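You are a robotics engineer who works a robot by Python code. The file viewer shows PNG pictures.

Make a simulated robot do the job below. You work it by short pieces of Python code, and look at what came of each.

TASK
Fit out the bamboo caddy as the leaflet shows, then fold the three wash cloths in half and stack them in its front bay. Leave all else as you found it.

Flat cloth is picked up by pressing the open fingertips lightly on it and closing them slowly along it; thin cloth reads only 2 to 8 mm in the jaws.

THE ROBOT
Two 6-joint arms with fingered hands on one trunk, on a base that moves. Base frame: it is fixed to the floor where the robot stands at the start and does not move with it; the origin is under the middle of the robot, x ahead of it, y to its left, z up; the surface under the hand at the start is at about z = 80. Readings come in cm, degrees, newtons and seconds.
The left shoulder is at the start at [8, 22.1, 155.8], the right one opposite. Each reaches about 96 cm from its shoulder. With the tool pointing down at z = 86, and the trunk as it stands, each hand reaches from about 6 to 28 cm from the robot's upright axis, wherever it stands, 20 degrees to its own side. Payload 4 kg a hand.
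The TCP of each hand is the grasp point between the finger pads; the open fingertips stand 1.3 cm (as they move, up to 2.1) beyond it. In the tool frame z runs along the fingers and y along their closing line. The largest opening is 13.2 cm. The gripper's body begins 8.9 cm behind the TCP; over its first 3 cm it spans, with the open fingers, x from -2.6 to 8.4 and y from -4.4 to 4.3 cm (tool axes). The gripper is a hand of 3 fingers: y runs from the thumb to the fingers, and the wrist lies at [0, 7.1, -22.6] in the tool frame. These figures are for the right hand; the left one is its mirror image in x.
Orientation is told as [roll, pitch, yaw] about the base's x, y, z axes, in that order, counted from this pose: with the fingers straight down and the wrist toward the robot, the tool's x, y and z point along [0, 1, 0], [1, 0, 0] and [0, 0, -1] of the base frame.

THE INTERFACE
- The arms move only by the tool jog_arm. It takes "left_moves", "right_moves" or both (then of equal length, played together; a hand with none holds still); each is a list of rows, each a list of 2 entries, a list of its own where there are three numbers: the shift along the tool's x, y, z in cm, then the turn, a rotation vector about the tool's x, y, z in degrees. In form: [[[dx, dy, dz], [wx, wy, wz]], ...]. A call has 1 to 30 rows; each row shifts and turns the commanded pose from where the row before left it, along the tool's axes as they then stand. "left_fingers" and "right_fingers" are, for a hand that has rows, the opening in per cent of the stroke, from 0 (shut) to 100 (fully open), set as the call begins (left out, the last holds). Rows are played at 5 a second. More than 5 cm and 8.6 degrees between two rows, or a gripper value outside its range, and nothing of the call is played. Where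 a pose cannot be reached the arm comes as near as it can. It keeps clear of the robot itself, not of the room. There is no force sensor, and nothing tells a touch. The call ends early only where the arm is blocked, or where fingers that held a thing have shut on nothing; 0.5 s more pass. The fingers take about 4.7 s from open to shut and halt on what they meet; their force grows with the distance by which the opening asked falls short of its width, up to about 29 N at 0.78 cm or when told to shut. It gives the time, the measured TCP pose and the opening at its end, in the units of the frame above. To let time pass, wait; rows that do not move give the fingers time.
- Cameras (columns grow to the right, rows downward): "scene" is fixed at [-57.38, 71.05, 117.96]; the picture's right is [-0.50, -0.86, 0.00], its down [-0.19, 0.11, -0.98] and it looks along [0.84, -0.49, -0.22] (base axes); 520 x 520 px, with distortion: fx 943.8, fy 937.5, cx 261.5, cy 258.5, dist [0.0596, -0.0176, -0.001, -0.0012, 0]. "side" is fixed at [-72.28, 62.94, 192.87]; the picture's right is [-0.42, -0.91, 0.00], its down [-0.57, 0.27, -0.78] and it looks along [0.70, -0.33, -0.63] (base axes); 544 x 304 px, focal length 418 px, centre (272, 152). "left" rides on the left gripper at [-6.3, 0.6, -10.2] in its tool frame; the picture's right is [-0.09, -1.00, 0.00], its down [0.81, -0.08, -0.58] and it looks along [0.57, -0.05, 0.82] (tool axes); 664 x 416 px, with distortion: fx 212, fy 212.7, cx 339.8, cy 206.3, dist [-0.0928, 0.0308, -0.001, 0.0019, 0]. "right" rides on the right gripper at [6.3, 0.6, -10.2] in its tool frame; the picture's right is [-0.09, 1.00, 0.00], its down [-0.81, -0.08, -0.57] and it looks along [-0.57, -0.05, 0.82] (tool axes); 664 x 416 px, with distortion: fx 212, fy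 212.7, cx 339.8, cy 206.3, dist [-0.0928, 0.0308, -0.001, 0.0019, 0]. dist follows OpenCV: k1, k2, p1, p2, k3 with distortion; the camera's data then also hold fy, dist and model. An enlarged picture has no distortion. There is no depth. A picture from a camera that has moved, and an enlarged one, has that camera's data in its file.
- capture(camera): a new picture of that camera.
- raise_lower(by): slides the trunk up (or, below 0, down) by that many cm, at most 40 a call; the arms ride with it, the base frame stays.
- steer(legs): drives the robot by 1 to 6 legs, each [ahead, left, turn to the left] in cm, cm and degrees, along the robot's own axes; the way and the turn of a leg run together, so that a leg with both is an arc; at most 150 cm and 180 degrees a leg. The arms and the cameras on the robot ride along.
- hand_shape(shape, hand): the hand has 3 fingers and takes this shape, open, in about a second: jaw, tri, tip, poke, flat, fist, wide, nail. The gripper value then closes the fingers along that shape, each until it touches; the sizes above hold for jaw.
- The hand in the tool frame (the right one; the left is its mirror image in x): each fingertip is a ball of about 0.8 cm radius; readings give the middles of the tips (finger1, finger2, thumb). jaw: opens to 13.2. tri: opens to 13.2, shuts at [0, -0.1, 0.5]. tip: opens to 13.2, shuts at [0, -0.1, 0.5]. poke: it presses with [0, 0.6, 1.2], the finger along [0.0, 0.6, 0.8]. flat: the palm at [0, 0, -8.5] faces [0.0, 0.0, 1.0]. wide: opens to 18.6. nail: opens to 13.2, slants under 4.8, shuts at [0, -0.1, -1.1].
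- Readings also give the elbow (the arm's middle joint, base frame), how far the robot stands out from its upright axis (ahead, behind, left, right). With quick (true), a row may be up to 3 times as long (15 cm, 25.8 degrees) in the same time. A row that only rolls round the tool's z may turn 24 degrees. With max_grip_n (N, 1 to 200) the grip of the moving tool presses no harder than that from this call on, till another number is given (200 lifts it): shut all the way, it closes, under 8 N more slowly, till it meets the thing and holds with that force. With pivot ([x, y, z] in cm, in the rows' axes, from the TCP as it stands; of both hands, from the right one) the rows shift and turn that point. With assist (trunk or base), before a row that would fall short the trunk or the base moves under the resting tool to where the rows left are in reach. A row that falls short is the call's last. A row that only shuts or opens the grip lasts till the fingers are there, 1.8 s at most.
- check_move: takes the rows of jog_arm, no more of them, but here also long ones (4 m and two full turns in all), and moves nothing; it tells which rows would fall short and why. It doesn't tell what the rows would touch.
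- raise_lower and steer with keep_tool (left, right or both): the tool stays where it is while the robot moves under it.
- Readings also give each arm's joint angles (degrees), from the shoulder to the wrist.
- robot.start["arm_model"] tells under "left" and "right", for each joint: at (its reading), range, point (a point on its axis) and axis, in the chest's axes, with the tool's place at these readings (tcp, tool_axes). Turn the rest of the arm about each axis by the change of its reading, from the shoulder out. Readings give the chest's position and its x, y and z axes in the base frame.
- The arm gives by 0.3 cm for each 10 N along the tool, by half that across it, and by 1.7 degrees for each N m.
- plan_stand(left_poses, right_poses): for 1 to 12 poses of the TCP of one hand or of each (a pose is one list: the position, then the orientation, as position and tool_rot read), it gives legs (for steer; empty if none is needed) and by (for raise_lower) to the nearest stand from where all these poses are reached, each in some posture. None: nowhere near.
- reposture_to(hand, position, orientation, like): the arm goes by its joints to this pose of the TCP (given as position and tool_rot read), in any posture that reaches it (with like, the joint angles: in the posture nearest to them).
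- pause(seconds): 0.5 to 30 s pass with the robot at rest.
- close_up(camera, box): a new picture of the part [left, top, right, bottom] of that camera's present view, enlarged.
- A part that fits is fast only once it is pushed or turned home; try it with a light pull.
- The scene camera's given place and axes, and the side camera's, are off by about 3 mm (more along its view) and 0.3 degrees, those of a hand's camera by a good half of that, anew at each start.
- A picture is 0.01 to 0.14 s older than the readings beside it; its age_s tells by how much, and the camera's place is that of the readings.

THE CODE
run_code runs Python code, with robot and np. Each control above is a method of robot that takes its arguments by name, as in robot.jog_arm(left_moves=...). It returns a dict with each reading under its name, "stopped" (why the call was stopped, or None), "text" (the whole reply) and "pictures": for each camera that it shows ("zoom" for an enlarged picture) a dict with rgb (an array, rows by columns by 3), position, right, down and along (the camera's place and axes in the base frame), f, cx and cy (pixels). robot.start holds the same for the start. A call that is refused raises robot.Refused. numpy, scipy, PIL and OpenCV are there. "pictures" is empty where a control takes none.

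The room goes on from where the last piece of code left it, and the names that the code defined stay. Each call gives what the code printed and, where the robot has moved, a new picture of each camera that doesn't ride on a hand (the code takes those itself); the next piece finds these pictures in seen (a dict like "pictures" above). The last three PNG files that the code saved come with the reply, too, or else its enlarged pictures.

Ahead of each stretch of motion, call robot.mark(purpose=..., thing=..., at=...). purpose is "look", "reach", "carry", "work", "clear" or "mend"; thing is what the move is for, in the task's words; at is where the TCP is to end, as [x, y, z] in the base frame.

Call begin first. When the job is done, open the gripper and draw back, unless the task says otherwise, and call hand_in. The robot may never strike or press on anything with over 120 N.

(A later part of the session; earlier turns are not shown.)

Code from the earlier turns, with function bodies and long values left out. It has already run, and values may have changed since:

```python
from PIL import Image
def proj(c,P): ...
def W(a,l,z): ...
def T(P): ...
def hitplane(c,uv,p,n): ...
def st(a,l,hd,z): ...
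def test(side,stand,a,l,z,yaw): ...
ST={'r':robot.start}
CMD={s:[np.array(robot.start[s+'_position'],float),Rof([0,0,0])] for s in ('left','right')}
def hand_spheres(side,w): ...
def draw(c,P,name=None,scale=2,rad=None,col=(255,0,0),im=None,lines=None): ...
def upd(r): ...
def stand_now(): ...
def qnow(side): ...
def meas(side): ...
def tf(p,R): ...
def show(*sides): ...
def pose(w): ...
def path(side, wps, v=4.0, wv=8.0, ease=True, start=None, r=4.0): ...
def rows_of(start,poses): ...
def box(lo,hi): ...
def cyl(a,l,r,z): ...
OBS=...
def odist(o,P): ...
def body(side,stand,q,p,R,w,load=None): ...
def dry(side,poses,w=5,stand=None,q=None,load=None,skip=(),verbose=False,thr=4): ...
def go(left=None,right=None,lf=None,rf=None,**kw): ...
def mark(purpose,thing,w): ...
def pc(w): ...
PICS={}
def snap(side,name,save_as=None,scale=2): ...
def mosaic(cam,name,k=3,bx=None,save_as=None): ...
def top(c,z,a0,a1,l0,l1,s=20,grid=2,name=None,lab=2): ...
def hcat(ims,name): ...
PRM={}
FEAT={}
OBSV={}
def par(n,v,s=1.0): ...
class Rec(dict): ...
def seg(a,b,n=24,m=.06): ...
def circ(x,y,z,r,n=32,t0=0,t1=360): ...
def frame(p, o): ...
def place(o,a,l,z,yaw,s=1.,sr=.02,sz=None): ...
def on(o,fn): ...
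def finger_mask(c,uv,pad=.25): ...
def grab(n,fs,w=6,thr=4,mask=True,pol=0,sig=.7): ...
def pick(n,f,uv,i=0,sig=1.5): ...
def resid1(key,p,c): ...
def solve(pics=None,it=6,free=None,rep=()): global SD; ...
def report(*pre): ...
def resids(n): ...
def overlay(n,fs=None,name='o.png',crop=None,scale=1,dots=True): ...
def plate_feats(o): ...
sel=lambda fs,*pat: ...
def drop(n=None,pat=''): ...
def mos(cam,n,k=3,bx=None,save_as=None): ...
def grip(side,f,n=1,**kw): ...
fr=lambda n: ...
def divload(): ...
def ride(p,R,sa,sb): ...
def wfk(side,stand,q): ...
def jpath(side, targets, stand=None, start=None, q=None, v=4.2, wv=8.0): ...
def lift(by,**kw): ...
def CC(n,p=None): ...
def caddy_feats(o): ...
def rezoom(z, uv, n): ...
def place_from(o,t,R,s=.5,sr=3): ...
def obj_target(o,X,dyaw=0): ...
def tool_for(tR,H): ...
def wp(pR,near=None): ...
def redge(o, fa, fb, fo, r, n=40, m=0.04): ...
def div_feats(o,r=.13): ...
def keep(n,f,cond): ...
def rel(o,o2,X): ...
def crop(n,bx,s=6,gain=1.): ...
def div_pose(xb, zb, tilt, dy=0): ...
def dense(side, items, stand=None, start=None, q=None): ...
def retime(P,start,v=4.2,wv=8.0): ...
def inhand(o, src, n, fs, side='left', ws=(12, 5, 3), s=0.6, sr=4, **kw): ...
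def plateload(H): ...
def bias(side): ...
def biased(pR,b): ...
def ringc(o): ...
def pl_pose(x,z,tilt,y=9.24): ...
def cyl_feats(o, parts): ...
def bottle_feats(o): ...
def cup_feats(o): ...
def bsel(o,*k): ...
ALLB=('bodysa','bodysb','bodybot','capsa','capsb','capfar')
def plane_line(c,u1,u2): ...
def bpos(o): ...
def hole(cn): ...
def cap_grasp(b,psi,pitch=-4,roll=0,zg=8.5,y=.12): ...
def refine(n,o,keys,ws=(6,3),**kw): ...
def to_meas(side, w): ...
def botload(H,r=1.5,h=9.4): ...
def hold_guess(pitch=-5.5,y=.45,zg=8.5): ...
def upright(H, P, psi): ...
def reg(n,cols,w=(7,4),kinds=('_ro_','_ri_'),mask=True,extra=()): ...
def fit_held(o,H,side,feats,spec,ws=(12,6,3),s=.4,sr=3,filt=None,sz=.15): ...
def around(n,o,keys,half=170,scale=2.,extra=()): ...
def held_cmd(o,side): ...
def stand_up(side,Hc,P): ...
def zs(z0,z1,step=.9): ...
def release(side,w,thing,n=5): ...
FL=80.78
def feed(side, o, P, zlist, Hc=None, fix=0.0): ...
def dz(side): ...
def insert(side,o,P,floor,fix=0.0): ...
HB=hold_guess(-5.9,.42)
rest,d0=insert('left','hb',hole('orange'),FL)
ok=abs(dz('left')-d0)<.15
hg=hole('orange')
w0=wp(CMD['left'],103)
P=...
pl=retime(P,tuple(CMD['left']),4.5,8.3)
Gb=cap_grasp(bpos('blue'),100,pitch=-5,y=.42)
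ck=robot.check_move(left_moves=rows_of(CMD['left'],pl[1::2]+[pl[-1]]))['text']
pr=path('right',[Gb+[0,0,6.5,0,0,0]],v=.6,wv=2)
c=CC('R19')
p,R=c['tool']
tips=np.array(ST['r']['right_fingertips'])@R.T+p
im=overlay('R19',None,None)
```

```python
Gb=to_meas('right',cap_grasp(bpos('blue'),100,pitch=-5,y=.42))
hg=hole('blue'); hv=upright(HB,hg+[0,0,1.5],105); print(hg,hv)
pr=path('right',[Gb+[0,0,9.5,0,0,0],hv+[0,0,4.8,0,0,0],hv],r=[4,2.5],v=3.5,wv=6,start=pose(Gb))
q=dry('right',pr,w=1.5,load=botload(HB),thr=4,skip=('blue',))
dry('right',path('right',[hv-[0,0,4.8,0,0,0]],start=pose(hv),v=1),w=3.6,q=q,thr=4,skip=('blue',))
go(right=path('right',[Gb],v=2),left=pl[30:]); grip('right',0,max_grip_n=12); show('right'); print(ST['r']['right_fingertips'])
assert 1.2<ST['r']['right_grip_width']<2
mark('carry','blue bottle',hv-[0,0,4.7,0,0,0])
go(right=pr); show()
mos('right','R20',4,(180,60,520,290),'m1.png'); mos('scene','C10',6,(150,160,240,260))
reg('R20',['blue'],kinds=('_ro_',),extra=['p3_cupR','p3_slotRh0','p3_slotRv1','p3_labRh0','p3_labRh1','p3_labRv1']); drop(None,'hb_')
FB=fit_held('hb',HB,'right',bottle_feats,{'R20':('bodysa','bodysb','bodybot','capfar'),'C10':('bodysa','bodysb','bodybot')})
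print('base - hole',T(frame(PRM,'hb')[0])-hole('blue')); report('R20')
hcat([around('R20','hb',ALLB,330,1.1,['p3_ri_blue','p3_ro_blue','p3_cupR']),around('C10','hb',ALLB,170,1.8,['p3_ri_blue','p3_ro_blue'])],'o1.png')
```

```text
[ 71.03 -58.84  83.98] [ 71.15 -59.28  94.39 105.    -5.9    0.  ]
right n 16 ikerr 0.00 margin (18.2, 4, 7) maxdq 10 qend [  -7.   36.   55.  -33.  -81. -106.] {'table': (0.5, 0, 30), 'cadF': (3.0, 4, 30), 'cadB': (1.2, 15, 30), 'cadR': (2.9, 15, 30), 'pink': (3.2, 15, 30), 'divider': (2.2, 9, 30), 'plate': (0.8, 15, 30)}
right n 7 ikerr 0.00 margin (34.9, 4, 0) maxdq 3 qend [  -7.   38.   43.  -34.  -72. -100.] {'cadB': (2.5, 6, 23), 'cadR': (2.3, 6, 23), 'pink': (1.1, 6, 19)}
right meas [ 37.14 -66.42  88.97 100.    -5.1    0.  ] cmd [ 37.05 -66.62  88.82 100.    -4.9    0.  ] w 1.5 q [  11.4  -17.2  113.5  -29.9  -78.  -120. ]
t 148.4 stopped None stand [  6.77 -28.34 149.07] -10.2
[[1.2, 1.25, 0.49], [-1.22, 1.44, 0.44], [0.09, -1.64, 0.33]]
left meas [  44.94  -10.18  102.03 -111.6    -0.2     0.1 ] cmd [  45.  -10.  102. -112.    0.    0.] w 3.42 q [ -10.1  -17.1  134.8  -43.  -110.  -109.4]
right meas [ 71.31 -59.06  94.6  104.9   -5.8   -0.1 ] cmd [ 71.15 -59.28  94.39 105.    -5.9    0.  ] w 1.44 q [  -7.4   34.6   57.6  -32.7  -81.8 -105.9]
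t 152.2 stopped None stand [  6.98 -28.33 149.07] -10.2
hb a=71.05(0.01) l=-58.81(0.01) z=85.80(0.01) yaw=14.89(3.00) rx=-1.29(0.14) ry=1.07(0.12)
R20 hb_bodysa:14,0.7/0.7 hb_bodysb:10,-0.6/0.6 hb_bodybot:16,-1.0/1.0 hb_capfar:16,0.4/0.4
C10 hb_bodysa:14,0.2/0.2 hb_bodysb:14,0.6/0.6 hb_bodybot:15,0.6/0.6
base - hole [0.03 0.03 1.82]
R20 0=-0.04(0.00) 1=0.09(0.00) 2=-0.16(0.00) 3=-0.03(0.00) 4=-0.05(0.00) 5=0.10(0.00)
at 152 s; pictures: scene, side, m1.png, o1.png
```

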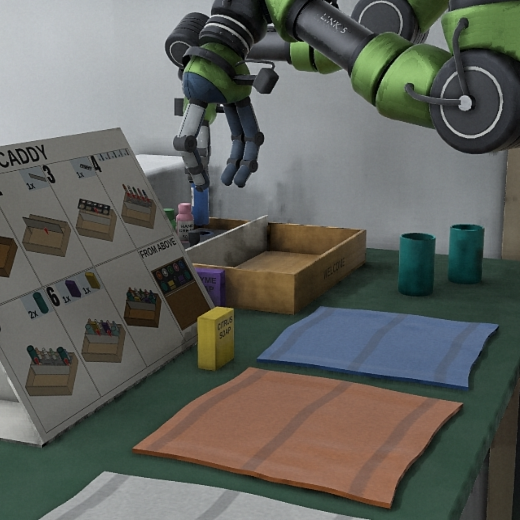

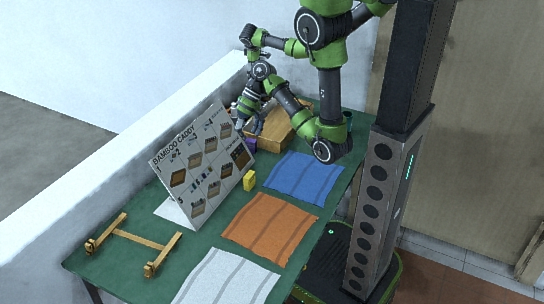

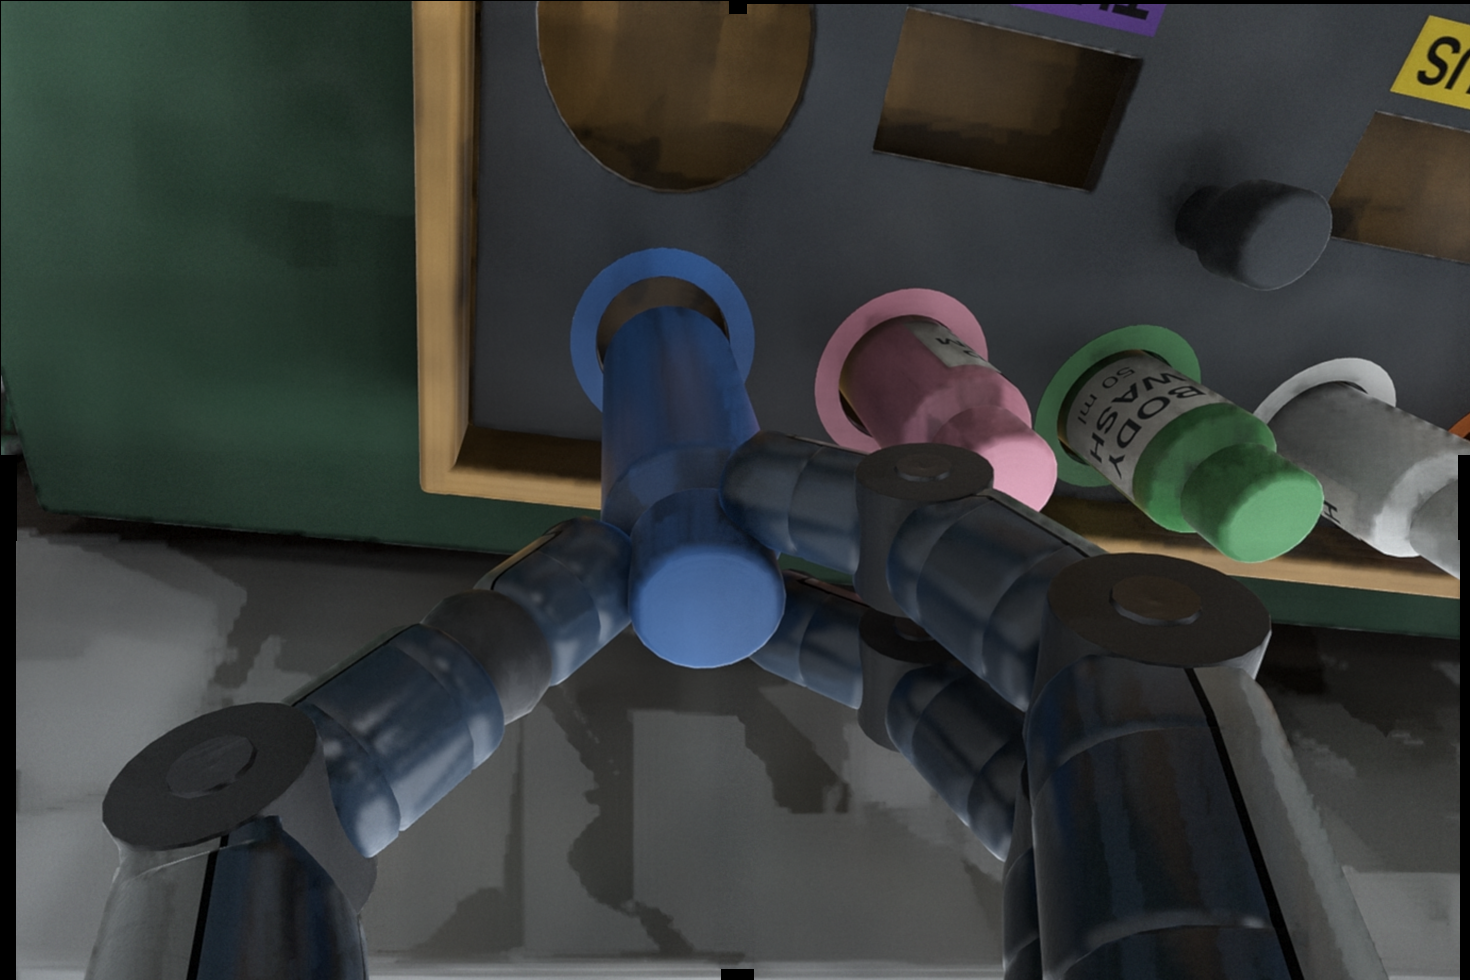

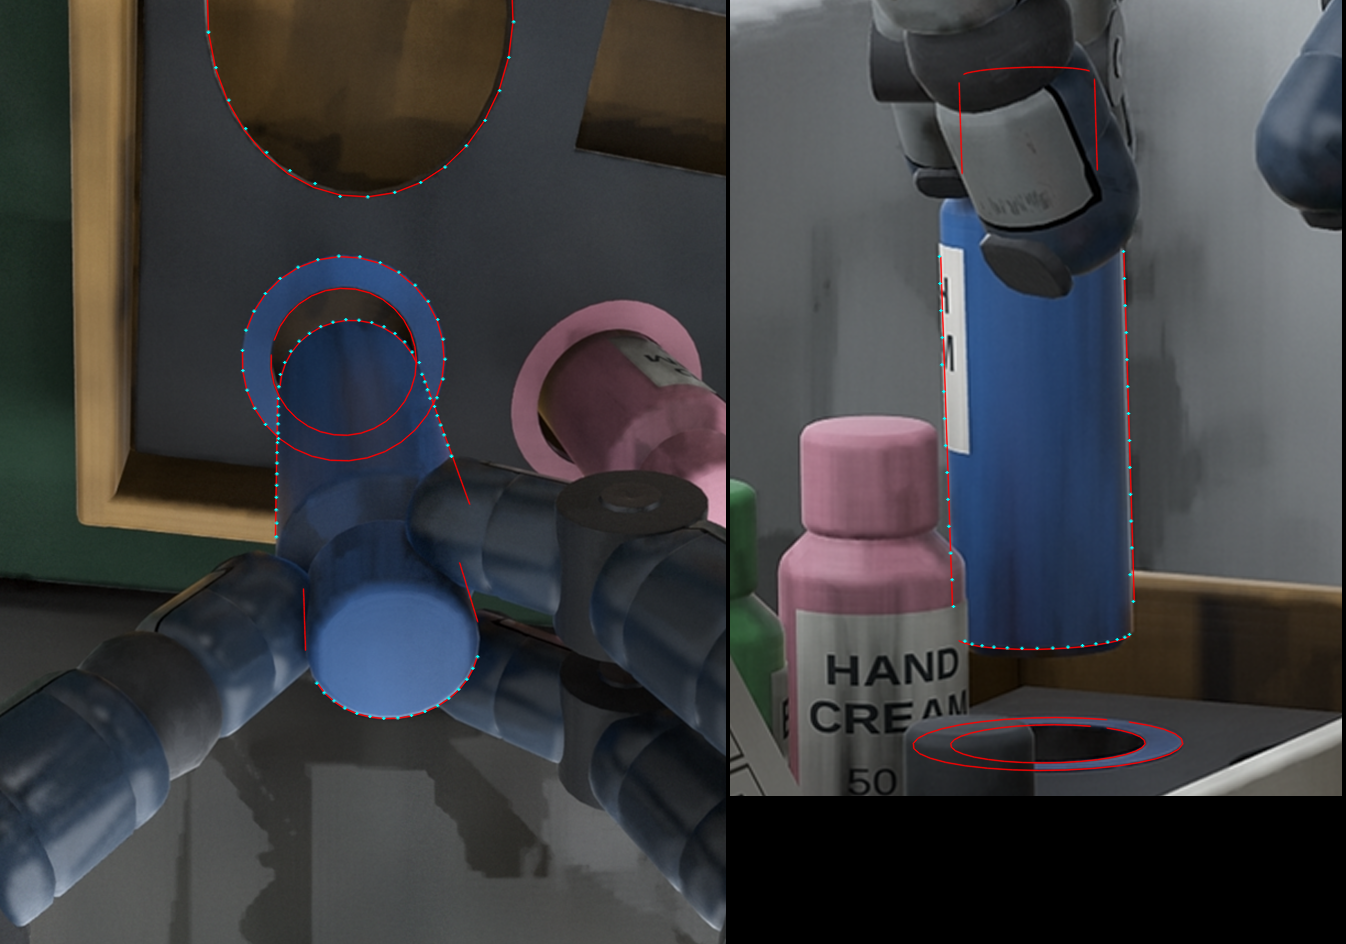

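```python
rest,d0=insert('right','hb',hole('blue'),FL+.05)
ok=abs(dz('right')-d0)<.15
mos('right','R21',4,(260,90,420,270))
if ok:
    go(right=rest); print('load at floor',dz('right')-d0); release('right',3.4,'blue bottle',4); show('right')
mos('scene','C11',6,(150,180,240,260)); hcat([PICS['R21']['rgb'],PICS['C11']['rgb']],'o1.png')
hg=hole('blue'); OBS['blue']=cyl(hg[0],hg[1],1.5,90.2)
for cn in ('cup1','cup2'): b=bpos(cn); OBS[cn]=cyl(b[0],b[1],2.7,88.9)
w0=wp(CMD['right'],105); Gc=cap_grasp(bpos('cup2'),108,pitch=-1.5,zg=7.75,y=.25)
pr=path('right',[w0+[0,0,7,0,0,0],Gc+[0,0,7.5,0,0,0]],r=4,v=4)
q=dry('right',pr,w=5,thr=5); dry('right',path('right',[Gc],start=pr[-1],v=2),w=7.2,thr=6,q=q)
print(robot.check_move(right_moves=rows_of(CMD['right'],pr+[pose(Gc)]))['text'])
```

```text
load at entry -0.01 w 1.44
load at floor 0.11178286814482874
right meas [ 71.2  -59.09  89.64 104.8   -5.8   -0.1 ] cmd [ 71.04 -59.27  89.41 105.    -5.9    0.  ] w 3.49 q [  -7.3   36.2   46.5  -33.9  -73.8 -100.5]
t 156.7 stopped None stand [  6.97 -28.33 149.07] -10.2
right n 16 ikerr 0.00 margin (8.0, 2, 15) maxdq 12 qend [  -7.  -45.  139.  -36.  -80. -109.] {'cadB': (3.4, 0, 23), 'cadR': (3.1, 0, 23), 'pink': (0.8, 0, 22), 'blue': (0.4, 0, 21)}
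right n 6 ikerr 0.00 margin (9.1, 2, 0) maxdq 3 qend [  -7.  -43.  126.  -38.  -71. -102.] {'cup1': (3.5, 5, 19), 'cup2': (0.1, 5, 21)}
every row is in reach
right fingertips at the last pose, as now bent (base frame): [[51.4, -31.3, 87.9], [52.8, -29.3, 87.9], [56.3, -33.2, 87.9]]
at 157 s; pictures: scene, side, o1.png
```

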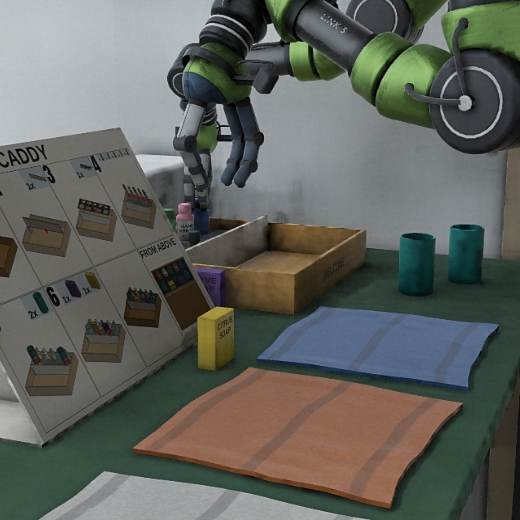

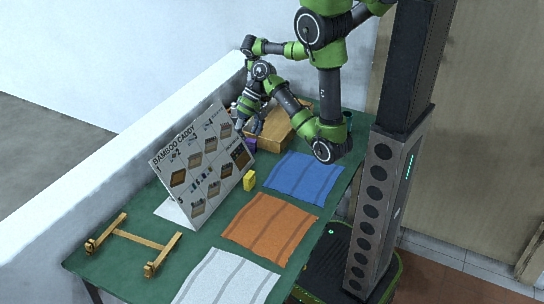

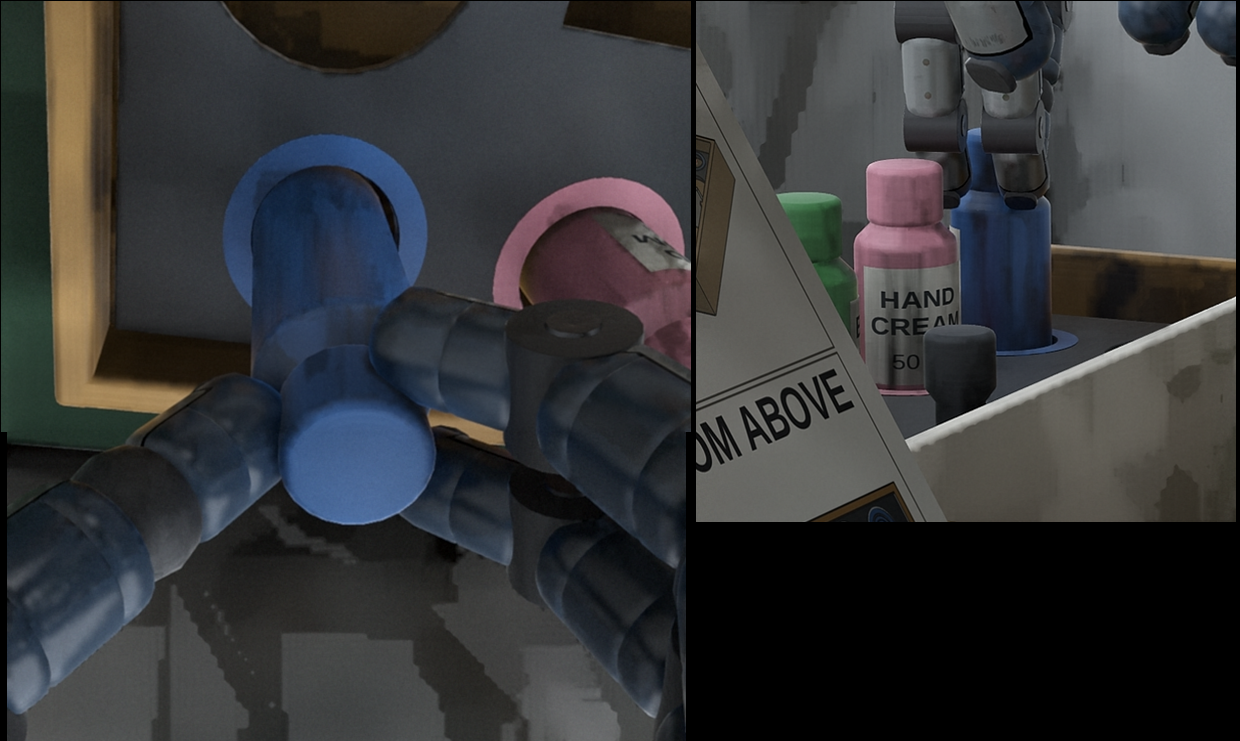

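```python
import inspect
show()
print({k:(v if not hasattr(v,'shape') else v.round(1)) for k,v in OBS.items()})
w0=wp(CMD['right']); print(w0)
Gc=cap_grasp(bpos('cup2'),108,pitch=-1.5,zg=7.75,y=.25); print(Gc, bpos('cup1'), bpos('cup2'),PRM['U.r'],PRM['U.H'])
pr=path('right',[w0+[0,0,7,0,0,0],Gc+[0,0,7.5,0,0,0]],r=4,v=4)
dry('right',pr,w=7.2)
for p in pr: print(tf(*p))
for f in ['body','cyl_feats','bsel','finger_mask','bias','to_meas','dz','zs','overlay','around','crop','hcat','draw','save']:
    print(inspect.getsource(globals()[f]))
print(list(PICS))
```

```text
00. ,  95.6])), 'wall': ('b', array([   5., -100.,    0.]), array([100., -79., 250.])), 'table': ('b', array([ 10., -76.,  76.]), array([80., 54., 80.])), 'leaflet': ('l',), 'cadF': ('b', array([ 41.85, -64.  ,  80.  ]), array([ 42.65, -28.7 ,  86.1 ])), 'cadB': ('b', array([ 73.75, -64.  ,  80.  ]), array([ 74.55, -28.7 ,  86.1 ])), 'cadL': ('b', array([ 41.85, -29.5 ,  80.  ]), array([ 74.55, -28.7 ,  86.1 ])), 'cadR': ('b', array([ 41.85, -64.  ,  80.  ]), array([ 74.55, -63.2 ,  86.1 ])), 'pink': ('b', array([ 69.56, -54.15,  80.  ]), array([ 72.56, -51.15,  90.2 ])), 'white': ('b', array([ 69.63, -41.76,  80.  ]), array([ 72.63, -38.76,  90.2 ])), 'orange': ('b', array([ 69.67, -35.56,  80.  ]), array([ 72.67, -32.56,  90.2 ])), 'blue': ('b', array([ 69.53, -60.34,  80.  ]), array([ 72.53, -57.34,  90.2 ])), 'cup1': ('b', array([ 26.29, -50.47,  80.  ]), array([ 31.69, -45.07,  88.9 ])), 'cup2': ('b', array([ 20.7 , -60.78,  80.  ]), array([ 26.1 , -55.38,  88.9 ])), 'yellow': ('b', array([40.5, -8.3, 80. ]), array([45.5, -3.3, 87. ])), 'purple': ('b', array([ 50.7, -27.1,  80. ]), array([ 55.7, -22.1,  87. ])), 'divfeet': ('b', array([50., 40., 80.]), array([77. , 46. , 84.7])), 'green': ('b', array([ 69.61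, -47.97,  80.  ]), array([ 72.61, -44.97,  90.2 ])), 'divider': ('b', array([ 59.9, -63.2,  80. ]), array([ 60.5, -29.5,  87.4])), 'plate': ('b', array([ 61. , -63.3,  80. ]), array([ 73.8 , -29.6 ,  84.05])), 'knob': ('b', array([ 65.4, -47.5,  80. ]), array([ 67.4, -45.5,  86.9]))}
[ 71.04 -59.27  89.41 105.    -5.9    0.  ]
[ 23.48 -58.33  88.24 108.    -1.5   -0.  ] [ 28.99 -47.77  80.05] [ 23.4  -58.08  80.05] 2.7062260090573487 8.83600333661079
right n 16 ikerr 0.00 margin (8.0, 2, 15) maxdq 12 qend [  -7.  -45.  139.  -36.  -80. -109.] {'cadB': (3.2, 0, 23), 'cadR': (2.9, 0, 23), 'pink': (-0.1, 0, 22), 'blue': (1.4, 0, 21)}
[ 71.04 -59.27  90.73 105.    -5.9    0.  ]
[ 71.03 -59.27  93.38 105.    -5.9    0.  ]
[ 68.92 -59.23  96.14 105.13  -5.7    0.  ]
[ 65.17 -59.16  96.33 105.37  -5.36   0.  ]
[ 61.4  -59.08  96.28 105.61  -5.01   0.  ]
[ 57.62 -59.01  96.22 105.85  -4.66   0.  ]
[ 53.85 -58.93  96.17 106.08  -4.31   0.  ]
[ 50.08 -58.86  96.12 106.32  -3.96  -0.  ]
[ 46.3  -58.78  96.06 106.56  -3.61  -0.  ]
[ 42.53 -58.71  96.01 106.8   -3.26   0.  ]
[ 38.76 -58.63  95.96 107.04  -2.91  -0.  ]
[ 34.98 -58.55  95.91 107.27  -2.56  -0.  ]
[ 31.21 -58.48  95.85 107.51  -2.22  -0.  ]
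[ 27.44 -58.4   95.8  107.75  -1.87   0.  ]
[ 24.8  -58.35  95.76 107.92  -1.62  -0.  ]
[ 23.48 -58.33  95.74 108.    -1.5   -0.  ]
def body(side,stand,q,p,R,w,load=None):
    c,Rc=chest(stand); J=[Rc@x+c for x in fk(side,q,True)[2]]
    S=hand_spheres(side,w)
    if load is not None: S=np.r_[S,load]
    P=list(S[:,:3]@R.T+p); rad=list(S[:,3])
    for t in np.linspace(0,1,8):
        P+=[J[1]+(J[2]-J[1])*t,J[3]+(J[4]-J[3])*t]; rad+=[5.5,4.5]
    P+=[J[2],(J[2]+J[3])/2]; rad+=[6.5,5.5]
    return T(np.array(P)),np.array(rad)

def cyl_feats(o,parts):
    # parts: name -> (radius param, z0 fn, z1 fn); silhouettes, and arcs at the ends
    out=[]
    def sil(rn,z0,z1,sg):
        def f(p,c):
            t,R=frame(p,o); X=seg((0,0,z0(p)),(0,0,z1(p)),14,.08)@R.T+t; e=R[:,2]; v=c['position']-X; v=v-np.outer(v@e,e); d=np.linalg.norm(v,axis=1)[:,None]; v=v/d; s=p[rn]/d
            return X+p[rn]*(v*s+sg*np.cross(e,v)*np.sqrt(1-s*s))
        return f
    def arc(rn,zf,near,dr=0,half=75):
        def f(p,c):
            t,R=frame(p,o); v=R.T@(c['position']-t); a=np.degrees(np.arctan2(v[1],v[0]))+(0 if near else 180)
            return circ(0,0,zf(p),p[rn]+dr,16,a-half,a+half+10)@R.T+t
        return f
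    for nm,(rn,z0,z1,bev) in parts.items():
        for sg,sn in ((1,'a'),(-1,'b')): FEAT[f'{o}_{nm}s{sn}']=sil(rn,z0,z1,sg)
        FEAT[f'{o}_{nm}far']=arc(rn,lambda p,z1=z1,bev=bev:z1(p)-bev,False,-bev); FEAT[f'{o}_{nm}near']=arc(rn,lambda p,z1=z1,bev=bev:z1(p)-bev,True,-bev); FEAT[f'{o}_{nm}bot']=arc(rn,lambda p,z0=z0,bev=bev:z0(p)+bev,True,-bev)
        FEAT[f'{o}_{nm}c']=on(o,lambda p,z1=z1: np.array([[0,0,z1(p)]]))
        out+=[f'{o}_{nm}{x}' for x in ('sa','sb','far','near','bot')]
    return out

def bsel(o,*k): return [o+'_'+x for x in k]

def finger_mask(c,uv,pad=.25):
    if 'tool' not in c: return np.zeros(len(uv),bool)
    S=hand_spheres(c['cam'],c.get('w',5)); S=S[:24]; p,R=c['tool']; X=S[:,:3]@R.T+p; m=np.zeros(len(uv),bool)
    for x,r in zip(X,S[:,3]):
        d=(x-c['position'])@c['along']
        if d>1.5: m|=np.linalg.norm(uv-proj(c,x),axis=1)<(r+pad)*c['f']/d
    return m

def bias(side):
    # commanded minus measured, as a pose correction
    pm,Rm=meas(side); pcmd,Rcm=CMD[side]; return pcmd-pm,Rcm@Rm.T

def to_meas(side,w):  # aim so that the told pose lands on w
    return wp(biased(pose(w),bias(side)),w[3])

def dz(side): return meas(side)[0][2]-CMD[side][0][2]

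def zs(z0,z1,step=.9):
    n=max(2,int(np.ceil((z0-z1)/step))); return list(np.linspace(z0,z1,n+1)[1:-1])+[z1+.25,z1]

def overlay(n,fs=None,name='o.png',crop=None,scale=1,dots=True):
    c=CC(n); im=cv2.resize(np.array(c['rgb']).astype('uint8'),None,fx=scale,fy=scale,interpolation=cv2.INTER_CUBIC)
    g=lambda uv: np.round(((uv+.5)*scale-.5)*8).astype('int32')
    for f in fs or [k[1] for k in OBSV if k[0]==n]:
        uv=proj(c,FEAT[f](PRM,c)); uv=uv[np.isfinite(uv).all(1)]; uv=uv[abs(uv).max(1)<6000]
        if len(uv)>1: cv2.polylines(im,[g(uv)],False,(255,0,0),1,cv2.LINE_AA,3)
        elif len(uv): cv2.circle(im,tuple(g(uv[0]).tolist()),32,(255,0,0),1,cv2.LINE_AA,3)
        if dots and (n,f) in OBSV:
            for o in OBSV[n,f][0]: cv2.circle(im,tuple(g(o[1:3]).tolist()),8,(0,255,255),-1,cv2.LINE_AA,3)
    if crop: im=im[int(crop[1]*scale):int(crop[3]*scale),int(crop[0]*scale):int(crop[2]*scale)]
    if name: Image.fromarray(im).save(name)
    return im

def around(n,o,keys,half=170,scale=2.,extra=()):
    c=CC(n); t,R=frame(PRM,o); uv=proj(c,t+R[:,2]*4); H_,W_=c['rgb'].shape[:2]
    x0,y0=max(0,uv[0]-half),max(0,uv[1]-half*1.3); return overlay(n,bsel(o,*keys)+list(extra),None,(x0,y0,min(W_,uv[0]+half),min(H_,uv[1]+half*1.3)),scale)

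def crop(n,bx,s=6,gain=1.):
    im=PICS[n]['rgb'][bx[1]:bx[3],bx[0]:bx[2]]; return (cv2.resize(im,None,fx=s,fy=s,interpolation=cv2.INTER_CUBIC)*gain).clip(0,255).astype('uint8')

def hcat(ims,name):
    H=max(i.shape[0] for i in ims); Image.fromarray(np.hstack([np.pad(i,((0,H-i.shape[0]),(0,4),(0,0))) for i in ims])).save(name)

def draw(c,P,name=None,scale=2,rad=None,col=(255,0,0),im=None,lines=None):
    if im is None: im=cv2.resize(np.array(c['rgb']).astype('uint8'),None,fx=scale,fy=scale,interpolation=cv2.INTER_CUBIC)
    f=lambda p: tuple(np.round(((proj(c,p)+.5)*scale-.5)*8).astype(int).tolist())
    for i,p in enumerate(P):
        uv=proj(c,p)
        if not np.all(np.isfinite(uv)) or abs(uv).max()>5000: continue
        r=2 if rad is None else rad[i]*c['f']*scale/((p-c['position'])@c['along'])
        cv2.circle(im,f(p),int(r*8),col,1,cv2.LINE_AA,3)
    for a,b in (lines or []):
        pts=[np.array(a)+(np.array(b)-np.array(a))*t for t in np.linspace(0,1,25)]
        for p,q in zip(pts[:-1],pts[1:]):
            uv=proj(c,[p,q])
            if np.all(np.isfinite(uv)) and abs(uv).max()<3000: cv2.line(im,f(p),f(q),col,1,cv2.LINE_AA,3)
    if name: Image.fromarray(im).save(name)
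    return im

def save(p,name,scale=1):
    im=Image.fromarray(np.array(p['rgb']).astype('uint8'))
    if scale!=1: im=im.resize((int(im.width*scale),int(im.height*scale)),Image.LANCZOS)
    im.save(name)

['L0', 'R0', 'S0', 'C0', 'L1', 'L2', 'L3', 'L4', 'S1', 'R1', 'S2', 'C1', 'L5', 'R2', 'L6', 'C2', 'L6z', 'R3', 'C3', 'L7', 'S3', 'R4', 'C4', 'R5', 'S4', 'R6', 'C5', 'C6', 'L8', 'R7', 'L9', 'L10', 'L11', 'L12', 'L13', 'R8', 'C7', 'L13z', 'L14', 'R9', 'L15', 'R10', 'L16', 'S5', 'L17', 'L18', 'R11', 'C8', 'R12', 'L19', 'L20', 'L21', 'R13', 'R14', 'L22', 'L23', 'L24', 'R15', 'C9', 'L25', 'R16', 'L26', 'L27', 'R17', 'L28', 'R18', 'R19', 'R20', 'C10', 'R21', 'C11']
at 157 s; pictures: none, as the robot has not moved
```

```python
mark('reach','teal tumbler',Gc)
go(right=pr,rf=pc(7.2))
show('right')
mos('right','R22',3,save_as='a.png')
c=CC('R22'); im=overlay('R22',bsel('cup2','usa','usb','ubot','ufar','unear')+bsel('cup1','usa','usb','ubot','ufar','unear'),'b.png',scale=1,dots=False); print(im.shape)
```

```text
right meas [ 23.57 -58.13  95.92 107.7   -1.3   -0.1 ] cmd [ 23.48 -58.33  95.74 108.    -1.5   -0.  ] w 7.1 q [  -8.3  -45.3  139.4  -36.6  -81.1 -108. ]
t 161.0 stopped None stand [  6.66 -28.32 149.07] -10.2
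(1339, 2098, 3)
at 161 s; pictures: scene, side
```

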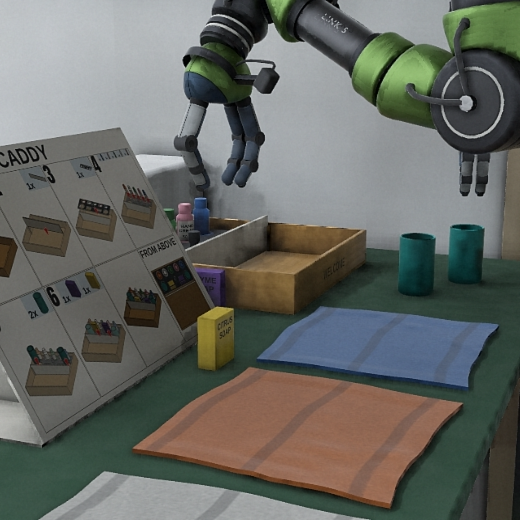

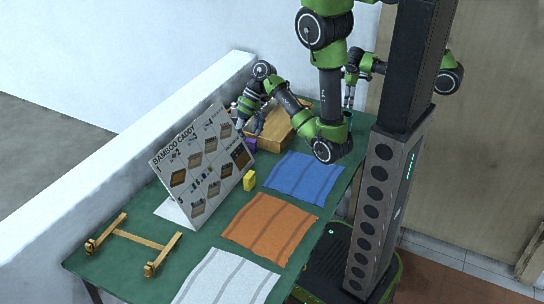

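```python
import os; print(os.getcwd(), os.listdir('.')[:10])
im=overlay('R22',bsel('cup2','usa','usb','ubot','ufar','unear')+bsel('cup1','usa','usb','ubot','ufar','unear'),None,scale=1,dots=False)
Image.fromarray(im).resize((1400,893)).save('r22.png')
```

```text
/workdir/runs/start0 ['o3.png', 'now.json', '.link', 'r.png', 'm2.png', '.new', 'a.png', '.mark', '.shown', 'z3.png']
at 161 s; pictures: r22.png
```

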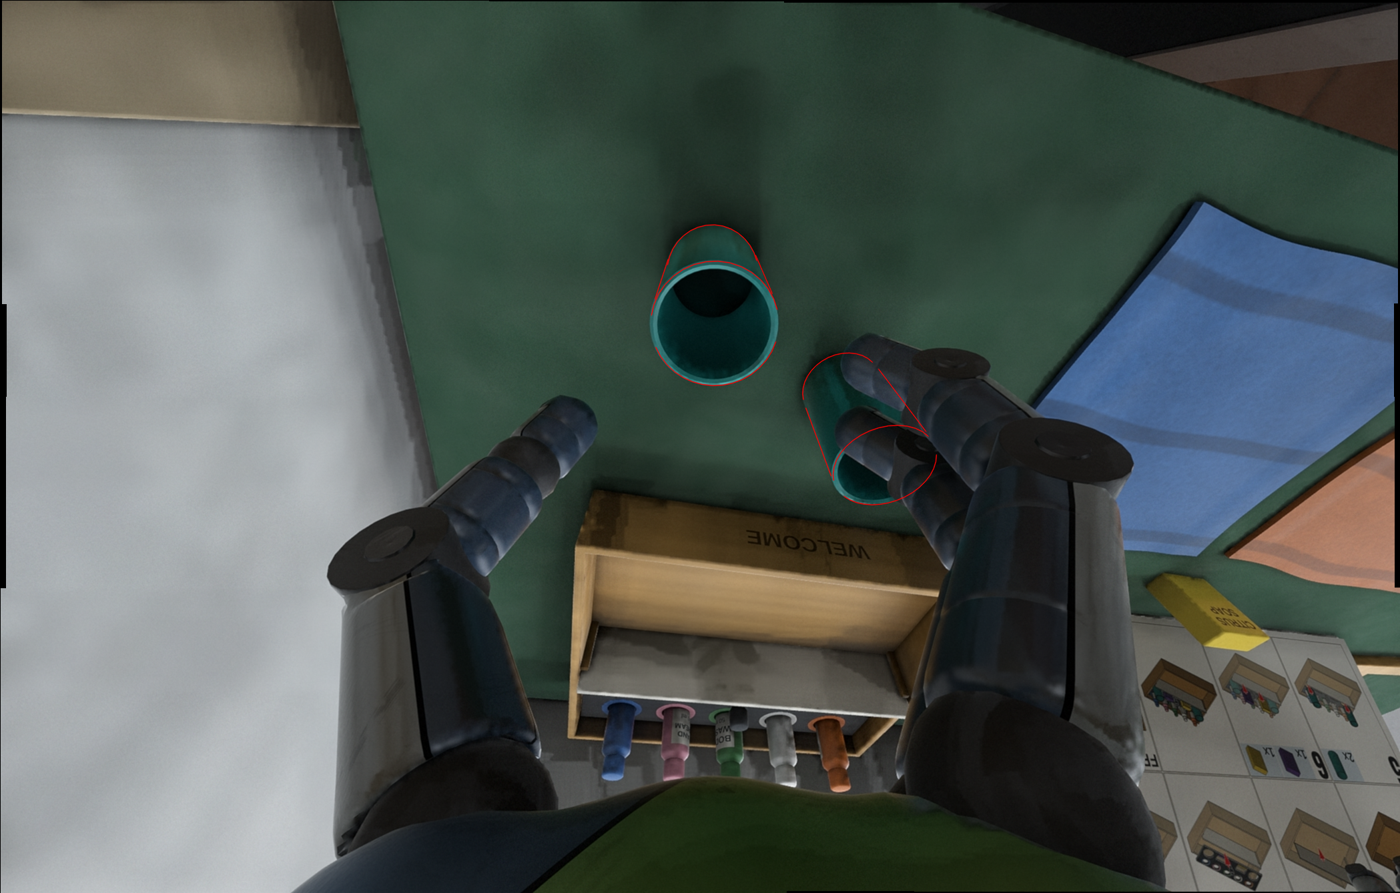

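```python
G=to_meas('right',Gc); print(G)
pr=path('right',[G],v=2.5)
dry('right',pr,w=7.2,skip=('cup2',))
mark('reach','teal tumbler',Gc)
go(right=pr)
grip('right',0,1,max_grip_n=9)
show('right'); print(ST['r']['text'][:600])
mos('right','R23',3)
im=overlay('R23',bsel('cup2','usa','usb','ubot','ufar','unear'),None,scale=1,dots=False)
Image.fromarray(im).resize((1400,893)).save('r23.png')
```

```text
[ 23.38 -58.52  88.07 108.3   -1.7    0.1 ]
right n 6 ikerr 0.00 margin (9.3, 2, 0) maxdq 3 qend [  -6.  -43.  125.  -37.  -70. -104.] {'cup1': (3.7, 5, 19)}
right meas [ 23.54 -58.3   88.2  108.2   -1.8   -0.1 ] cmd [ 23.38 -58.52  88.07 108.3   -1.7    0.1 ] w 4.67 q [  -6.2  -43.4  125.9  -37.4  -70.4 -103.1]
t 164.4 stopped None stand [  6.68 -28.32 149.07] -10.2
time: 164.4
left_position: [41.79, 19.22, 102.06]
left_tool_rot: [0.2, -0.2, -74.1]
left_grip_width: 3.42
left_shape: jaw
left_fingertips: [[-1.23, 2.47, 0.48], [1.18, 2.5, 0.47], [0.04, -2.62, 0.38]]
left_joint angles: [-10.1, -16.8, 0.0, 134.6, -43.0, -110.0, -109.4]
left_elbow: [13.0, 3.0, 112.1]
right_position: [54.17, -31.92, 88.2]
right_tool_rot: [-0.1, -1.8, 145.7]
right_grip_width: 4.67
right_shape: jaw
right_fingertips: [[1.24, 3.21, 0.48], [-1.17, 3.22, 0.51], [0.0, -3.15, 0.44]]
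right_joint angles: [-6.2, -43.4, 0.0, 125.9, -37.4, -70.4, -103.1]
right_elbow: [21.0, -46.8, 119.2]
rig
at 164 s; pictures: scene, side, r23.png
```

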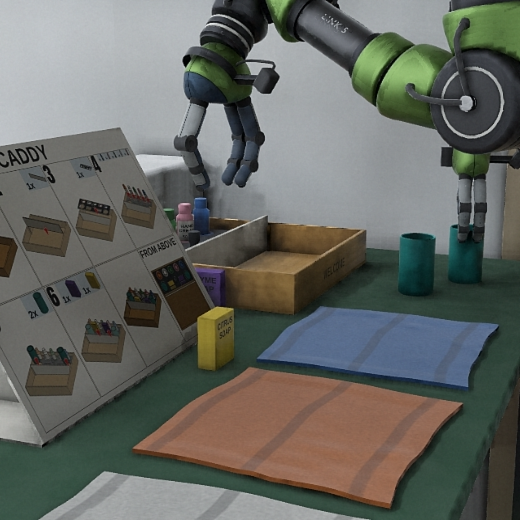

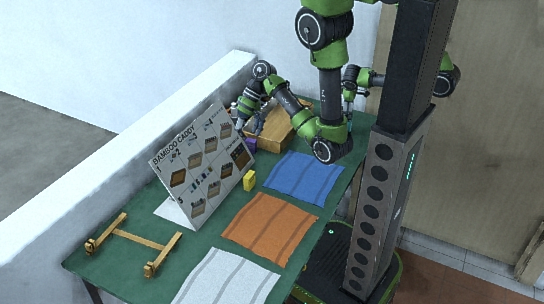

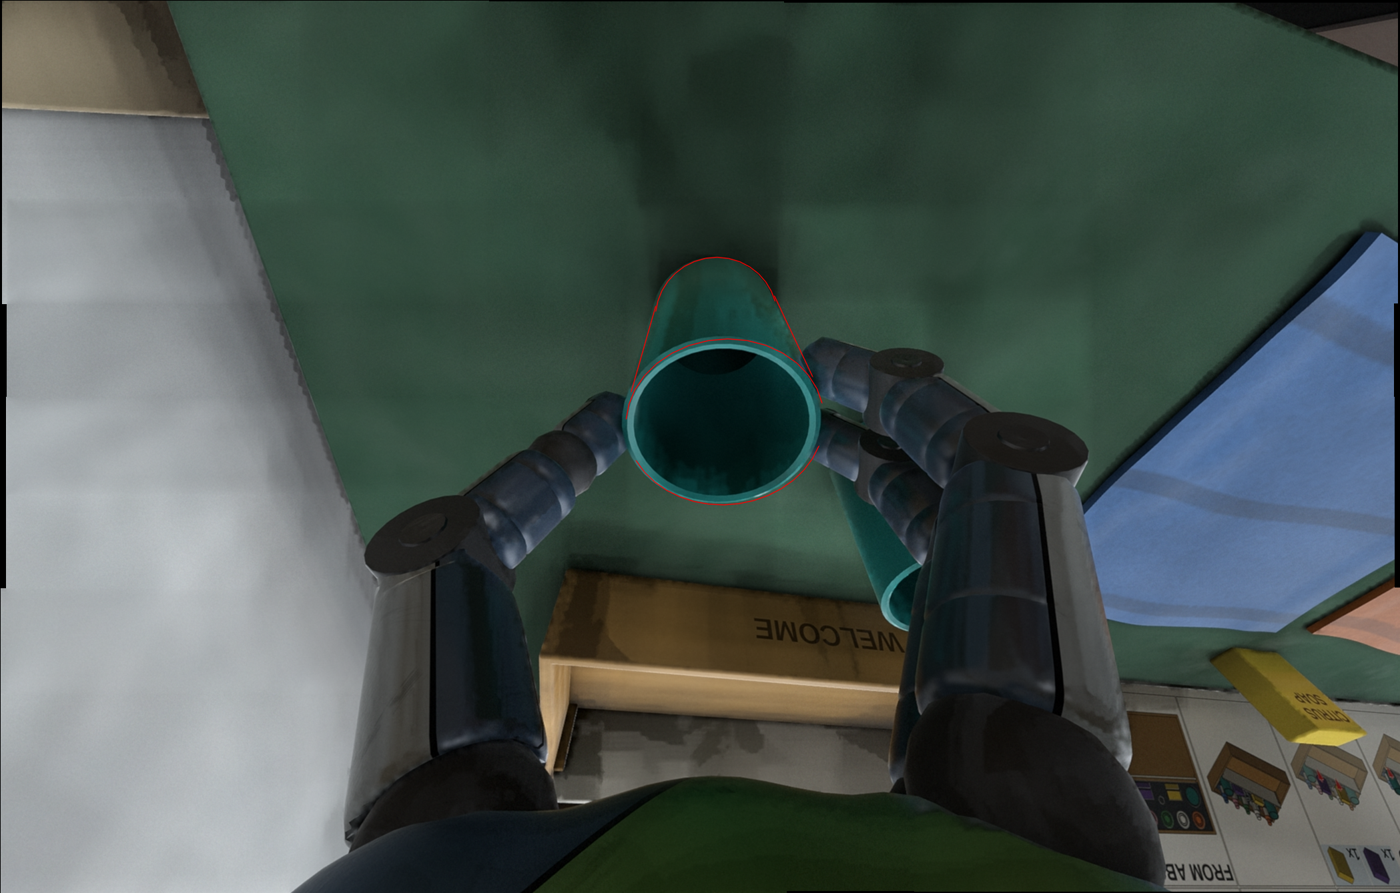

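```python
drop(None,'hb_')
p,R=meas('right'); t,Rd=frame(PRM,'cup2'); H0=(R.T@(t-p),R.T@Rd); print(H0[0].round(2))
KU=('usa','usb','ubot','ufar','unear')
fit_held('hb_u2',H0,'right',cup_feats,{'R23':KU},ws=(8,5,3),s=.3,sr=2)
Hc=held_cmd('hb_u2','right'); print(Hc[0].round(2),Hc[1][:,2].round(3))
def cuphole(s):
    P=T(FEAT['p3_cup'+s](PRM,None)); 
    A=np.c_[2*P[:,0],2*P[:,1],np.ones(len(P))]; x=np.linalg.lstsq(A,(P[:,:2]**2).sum(1),rcond=None)[0]
    return np.array([x[0],x[1],P[:,2].mean()]),np.sqrt(x[2]+x[0]**2+x[1]**2)
print(cuphole('L'),cuphole('R'))
PR=cuphole('R')[0]
def cupload(H): 
    X=np.array([(0,0,z) for z in np.linspace(2.7,6,3)]+[(2.2*np.cos(a),2.2*np.sin(a),.5) for a in np.linspace(0,6.28,9)]); return np.c_[X@H[1].T+H[0],np.r_[[2.7]*3,[.5]*9]]
w0=wp(CMD['right']); Hv=upright(Hc,PR+[0,0,1.6],103); print(w0,Hv)
pr=path('right',[w0+[1.5,0,7,0,0,0],np.r_[38,-58.8,97.8,Hv[3:]],Hv+[0,0,4.1,0,0,0],Hv],r=[4,4,1.6],v=4)
dry('right',pr,w=4.7,load=cupload(Hc),skip=('cup2',))
for p in pr: print(tf(*p))
hcat([around('R23','hb_u2',KU,half=250,scale=1.5)],'h.png')
```

```text
[0.09 0.   8.18]
hb_u2 a=23.40(0.02) l=-58.18(0.01) z=79.85(0.02) yaw=-0.00(3.00) rx=-1.18(0.12) ry=-0.48(0.14)
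R23 hb_u2_usa:12,-1.0/1.0 hb_u2_usb:10,0.8/0.8 hb_u2_ubot:16,0.7/1.2 hb_u2_ufar:16,0.5/0.6 hb_u2_unear:10,0.3/0.4
[-0.14  0.07  8.22] [-0.02  0.03 -1.  ]
(array([ 64.95, -33.44,  84.  ]), np.float64(2.8398594344527623)) (array([ 64.82, -59.38,  83.98]), np.float64(2.8398594344531225))
[ 23.38 -58.52  88.07 108.3   -1.7    0.1 ] [ 64.59 -59.76  93.79 103.02  -1.78  -1.17]
right n 15 ikerr 0.00 margin (11.4, 2, 2) maxdq 9 qend [  -8.   22.   75.  -36.  -86. -106.] {'table': (1.1, 0, 35), 'cadF': (3.5, 6, 37), 'cadR': (1.1, 14, 33), 'blue': (2.0, 13, 30), 'divider': (1.6, 13, 39), 'plate': (1.5, 14, 30)}
[ 23.66 -58.52  89.37 108.3   -1.7    0.1 ]
[ 24.22 -58.52  91.97 108.3   -1.7    0.1 ]
[ 26.38 -58.55  94.98 107.66  -1.71  -0.05]
[ 29.99 -58.63  96.13 106.24  -1.73  -0.39]
[ 33.71 -58.71  96.91 104.74  -1.76  -0.75]
[ 37.47 -58.8   97.53 103.54  -1.78  -1.04]
[ 41.26 -58.92  97.8  103.04  -1.78  -1.16]
[ 45.06 -59.06  97.82 103.02  -1.78  -1.17]
[ 48.87 -59.19  97.84 103.02  -1.78  -1.17]
[ 52.67 -59.33  97.85 103.02  -1.78  -1.17]
[ 56.48 -59.47  97.86 103.02  -1.78  -1.17]
[ 60.28 -59.61  97.88 103.02  -1.78  -1.17]
[ 64.03 -59.74  97.62 103.02  -1.78  -1.17]
[ 64.59 -59.76  95.13 103.02  -1.78  -1.17]
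[ 64.59 -59.76  93.79 103.02  -1.78  -1.17]
at 164 s; pictures: h.png
```

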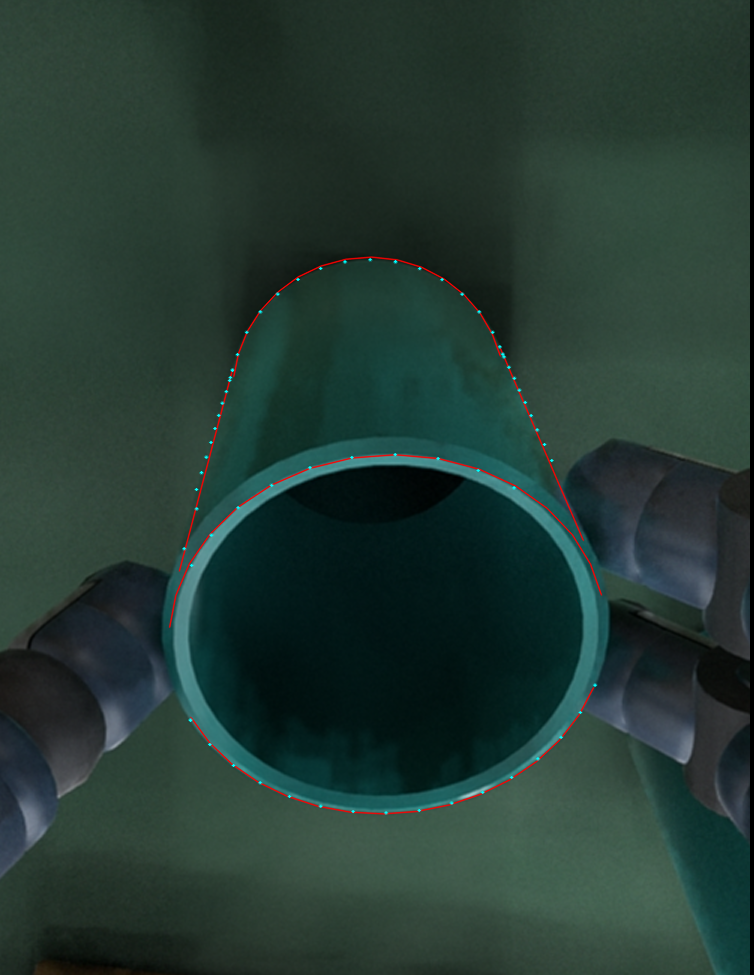

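```python
drop(None,'hb_')
par('U.ri',2.33,.3); par('U.rt',2.55,.3)
_cf=cup_feats
def cup_feats(o):
    F=_cf(o)
    def arc(rn,near,half=80):
        def f(p,c):
            t,R=frame(p,o); v=R.T@(c['position']-t); a=np.degrees(np.arctan2(v[1],v[0]))+(0 if near else 180)
            return circ(0,0,p['U.H'],p[rn],16,a-half,a+half+10)@R.T+t
        return f
    FEAT[o+'_uin']=arc('U.ri',True); FEAT[o+'_uinfar']=arc('U.ri',False); FEAT[o+'_utop']=arc('U.rt',True)
    return F+[o+'_uin',o+'_uinfar',o+'_utop']
cup_feats('cup2'); cup_feats('cup1')
KU=('usa','usb','ubot','ufar','uin','uinfar','utop')
for n in ['R22']:
    for w in (2.5,2): 
        grab(n,bsel('cup2',*KU),w=w,thr=1.5,sig=1,mask=False); solve([n],free=lambda x:x in('U.ri','U.rt','cup2.a','cup2.l'),it=3)
report('U.','cup2')
c=CC('R22'); print(' '.join('%s:%d,%.1f/%.1f'%(k[1],len(r),np.median(r),np.median(abs(r))) for k in OBSV if k[0]=='R22' for r in [resid1(k,PRM,c)]))
p,R=meas('right'); t,Rd=frame(PRM,'cup2'); H0=(R.T@(t-p),R.T@Rd)
fit_held('hb_u2',H0,'right',cup_feats,{'R23':KU},ws=(4,3,2.5),s=.3,sr=2)
hcat([around('R22','cup2',KU,half=130,scale=2.5),around('R23','hb_u2',KU,half=220,scale=1.5)],'h.png')
```

```text
U. 
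cup2 a=23.38(0.01) l=-58.11(0.01) z=80.02(0.00) yaw=-0.00(0.00) rx=0.00(0.00) ry=-0.00(0.00)
cup2_usa:12,0.7/0.7 cup2_usb:13,-0.3/0.3 cup2_ubot:16,0.2/0.5 cup2_ufar:16,-0.1/0.1 cup2_uin:16,-0.5/0.5 cup2_uinfar:16,0.6/0.6 cup2_utop:16,0.1/0.2
hb_u2 a=23.42(0.01) l=-58.17(0.01) z=79.95(0.02) yaw=0.00(3.00) rx=0.17(0.10) ry=0.00(0.10)
R23 hb_u2_usa:14,0.2/0.2 hb_u2_usb:11,-0.1/0.1 hb_u2_ubot:16,-0.3/0.5 hb_u2_ufar:16,-0.6/0.6 hb_u2_uin:13,-1.2/1.2 hb_u2_uinfar:16,0.6/0.6 hb_u2_utop:10,1.0/1.0
at 164 s; pictures: h.png
```

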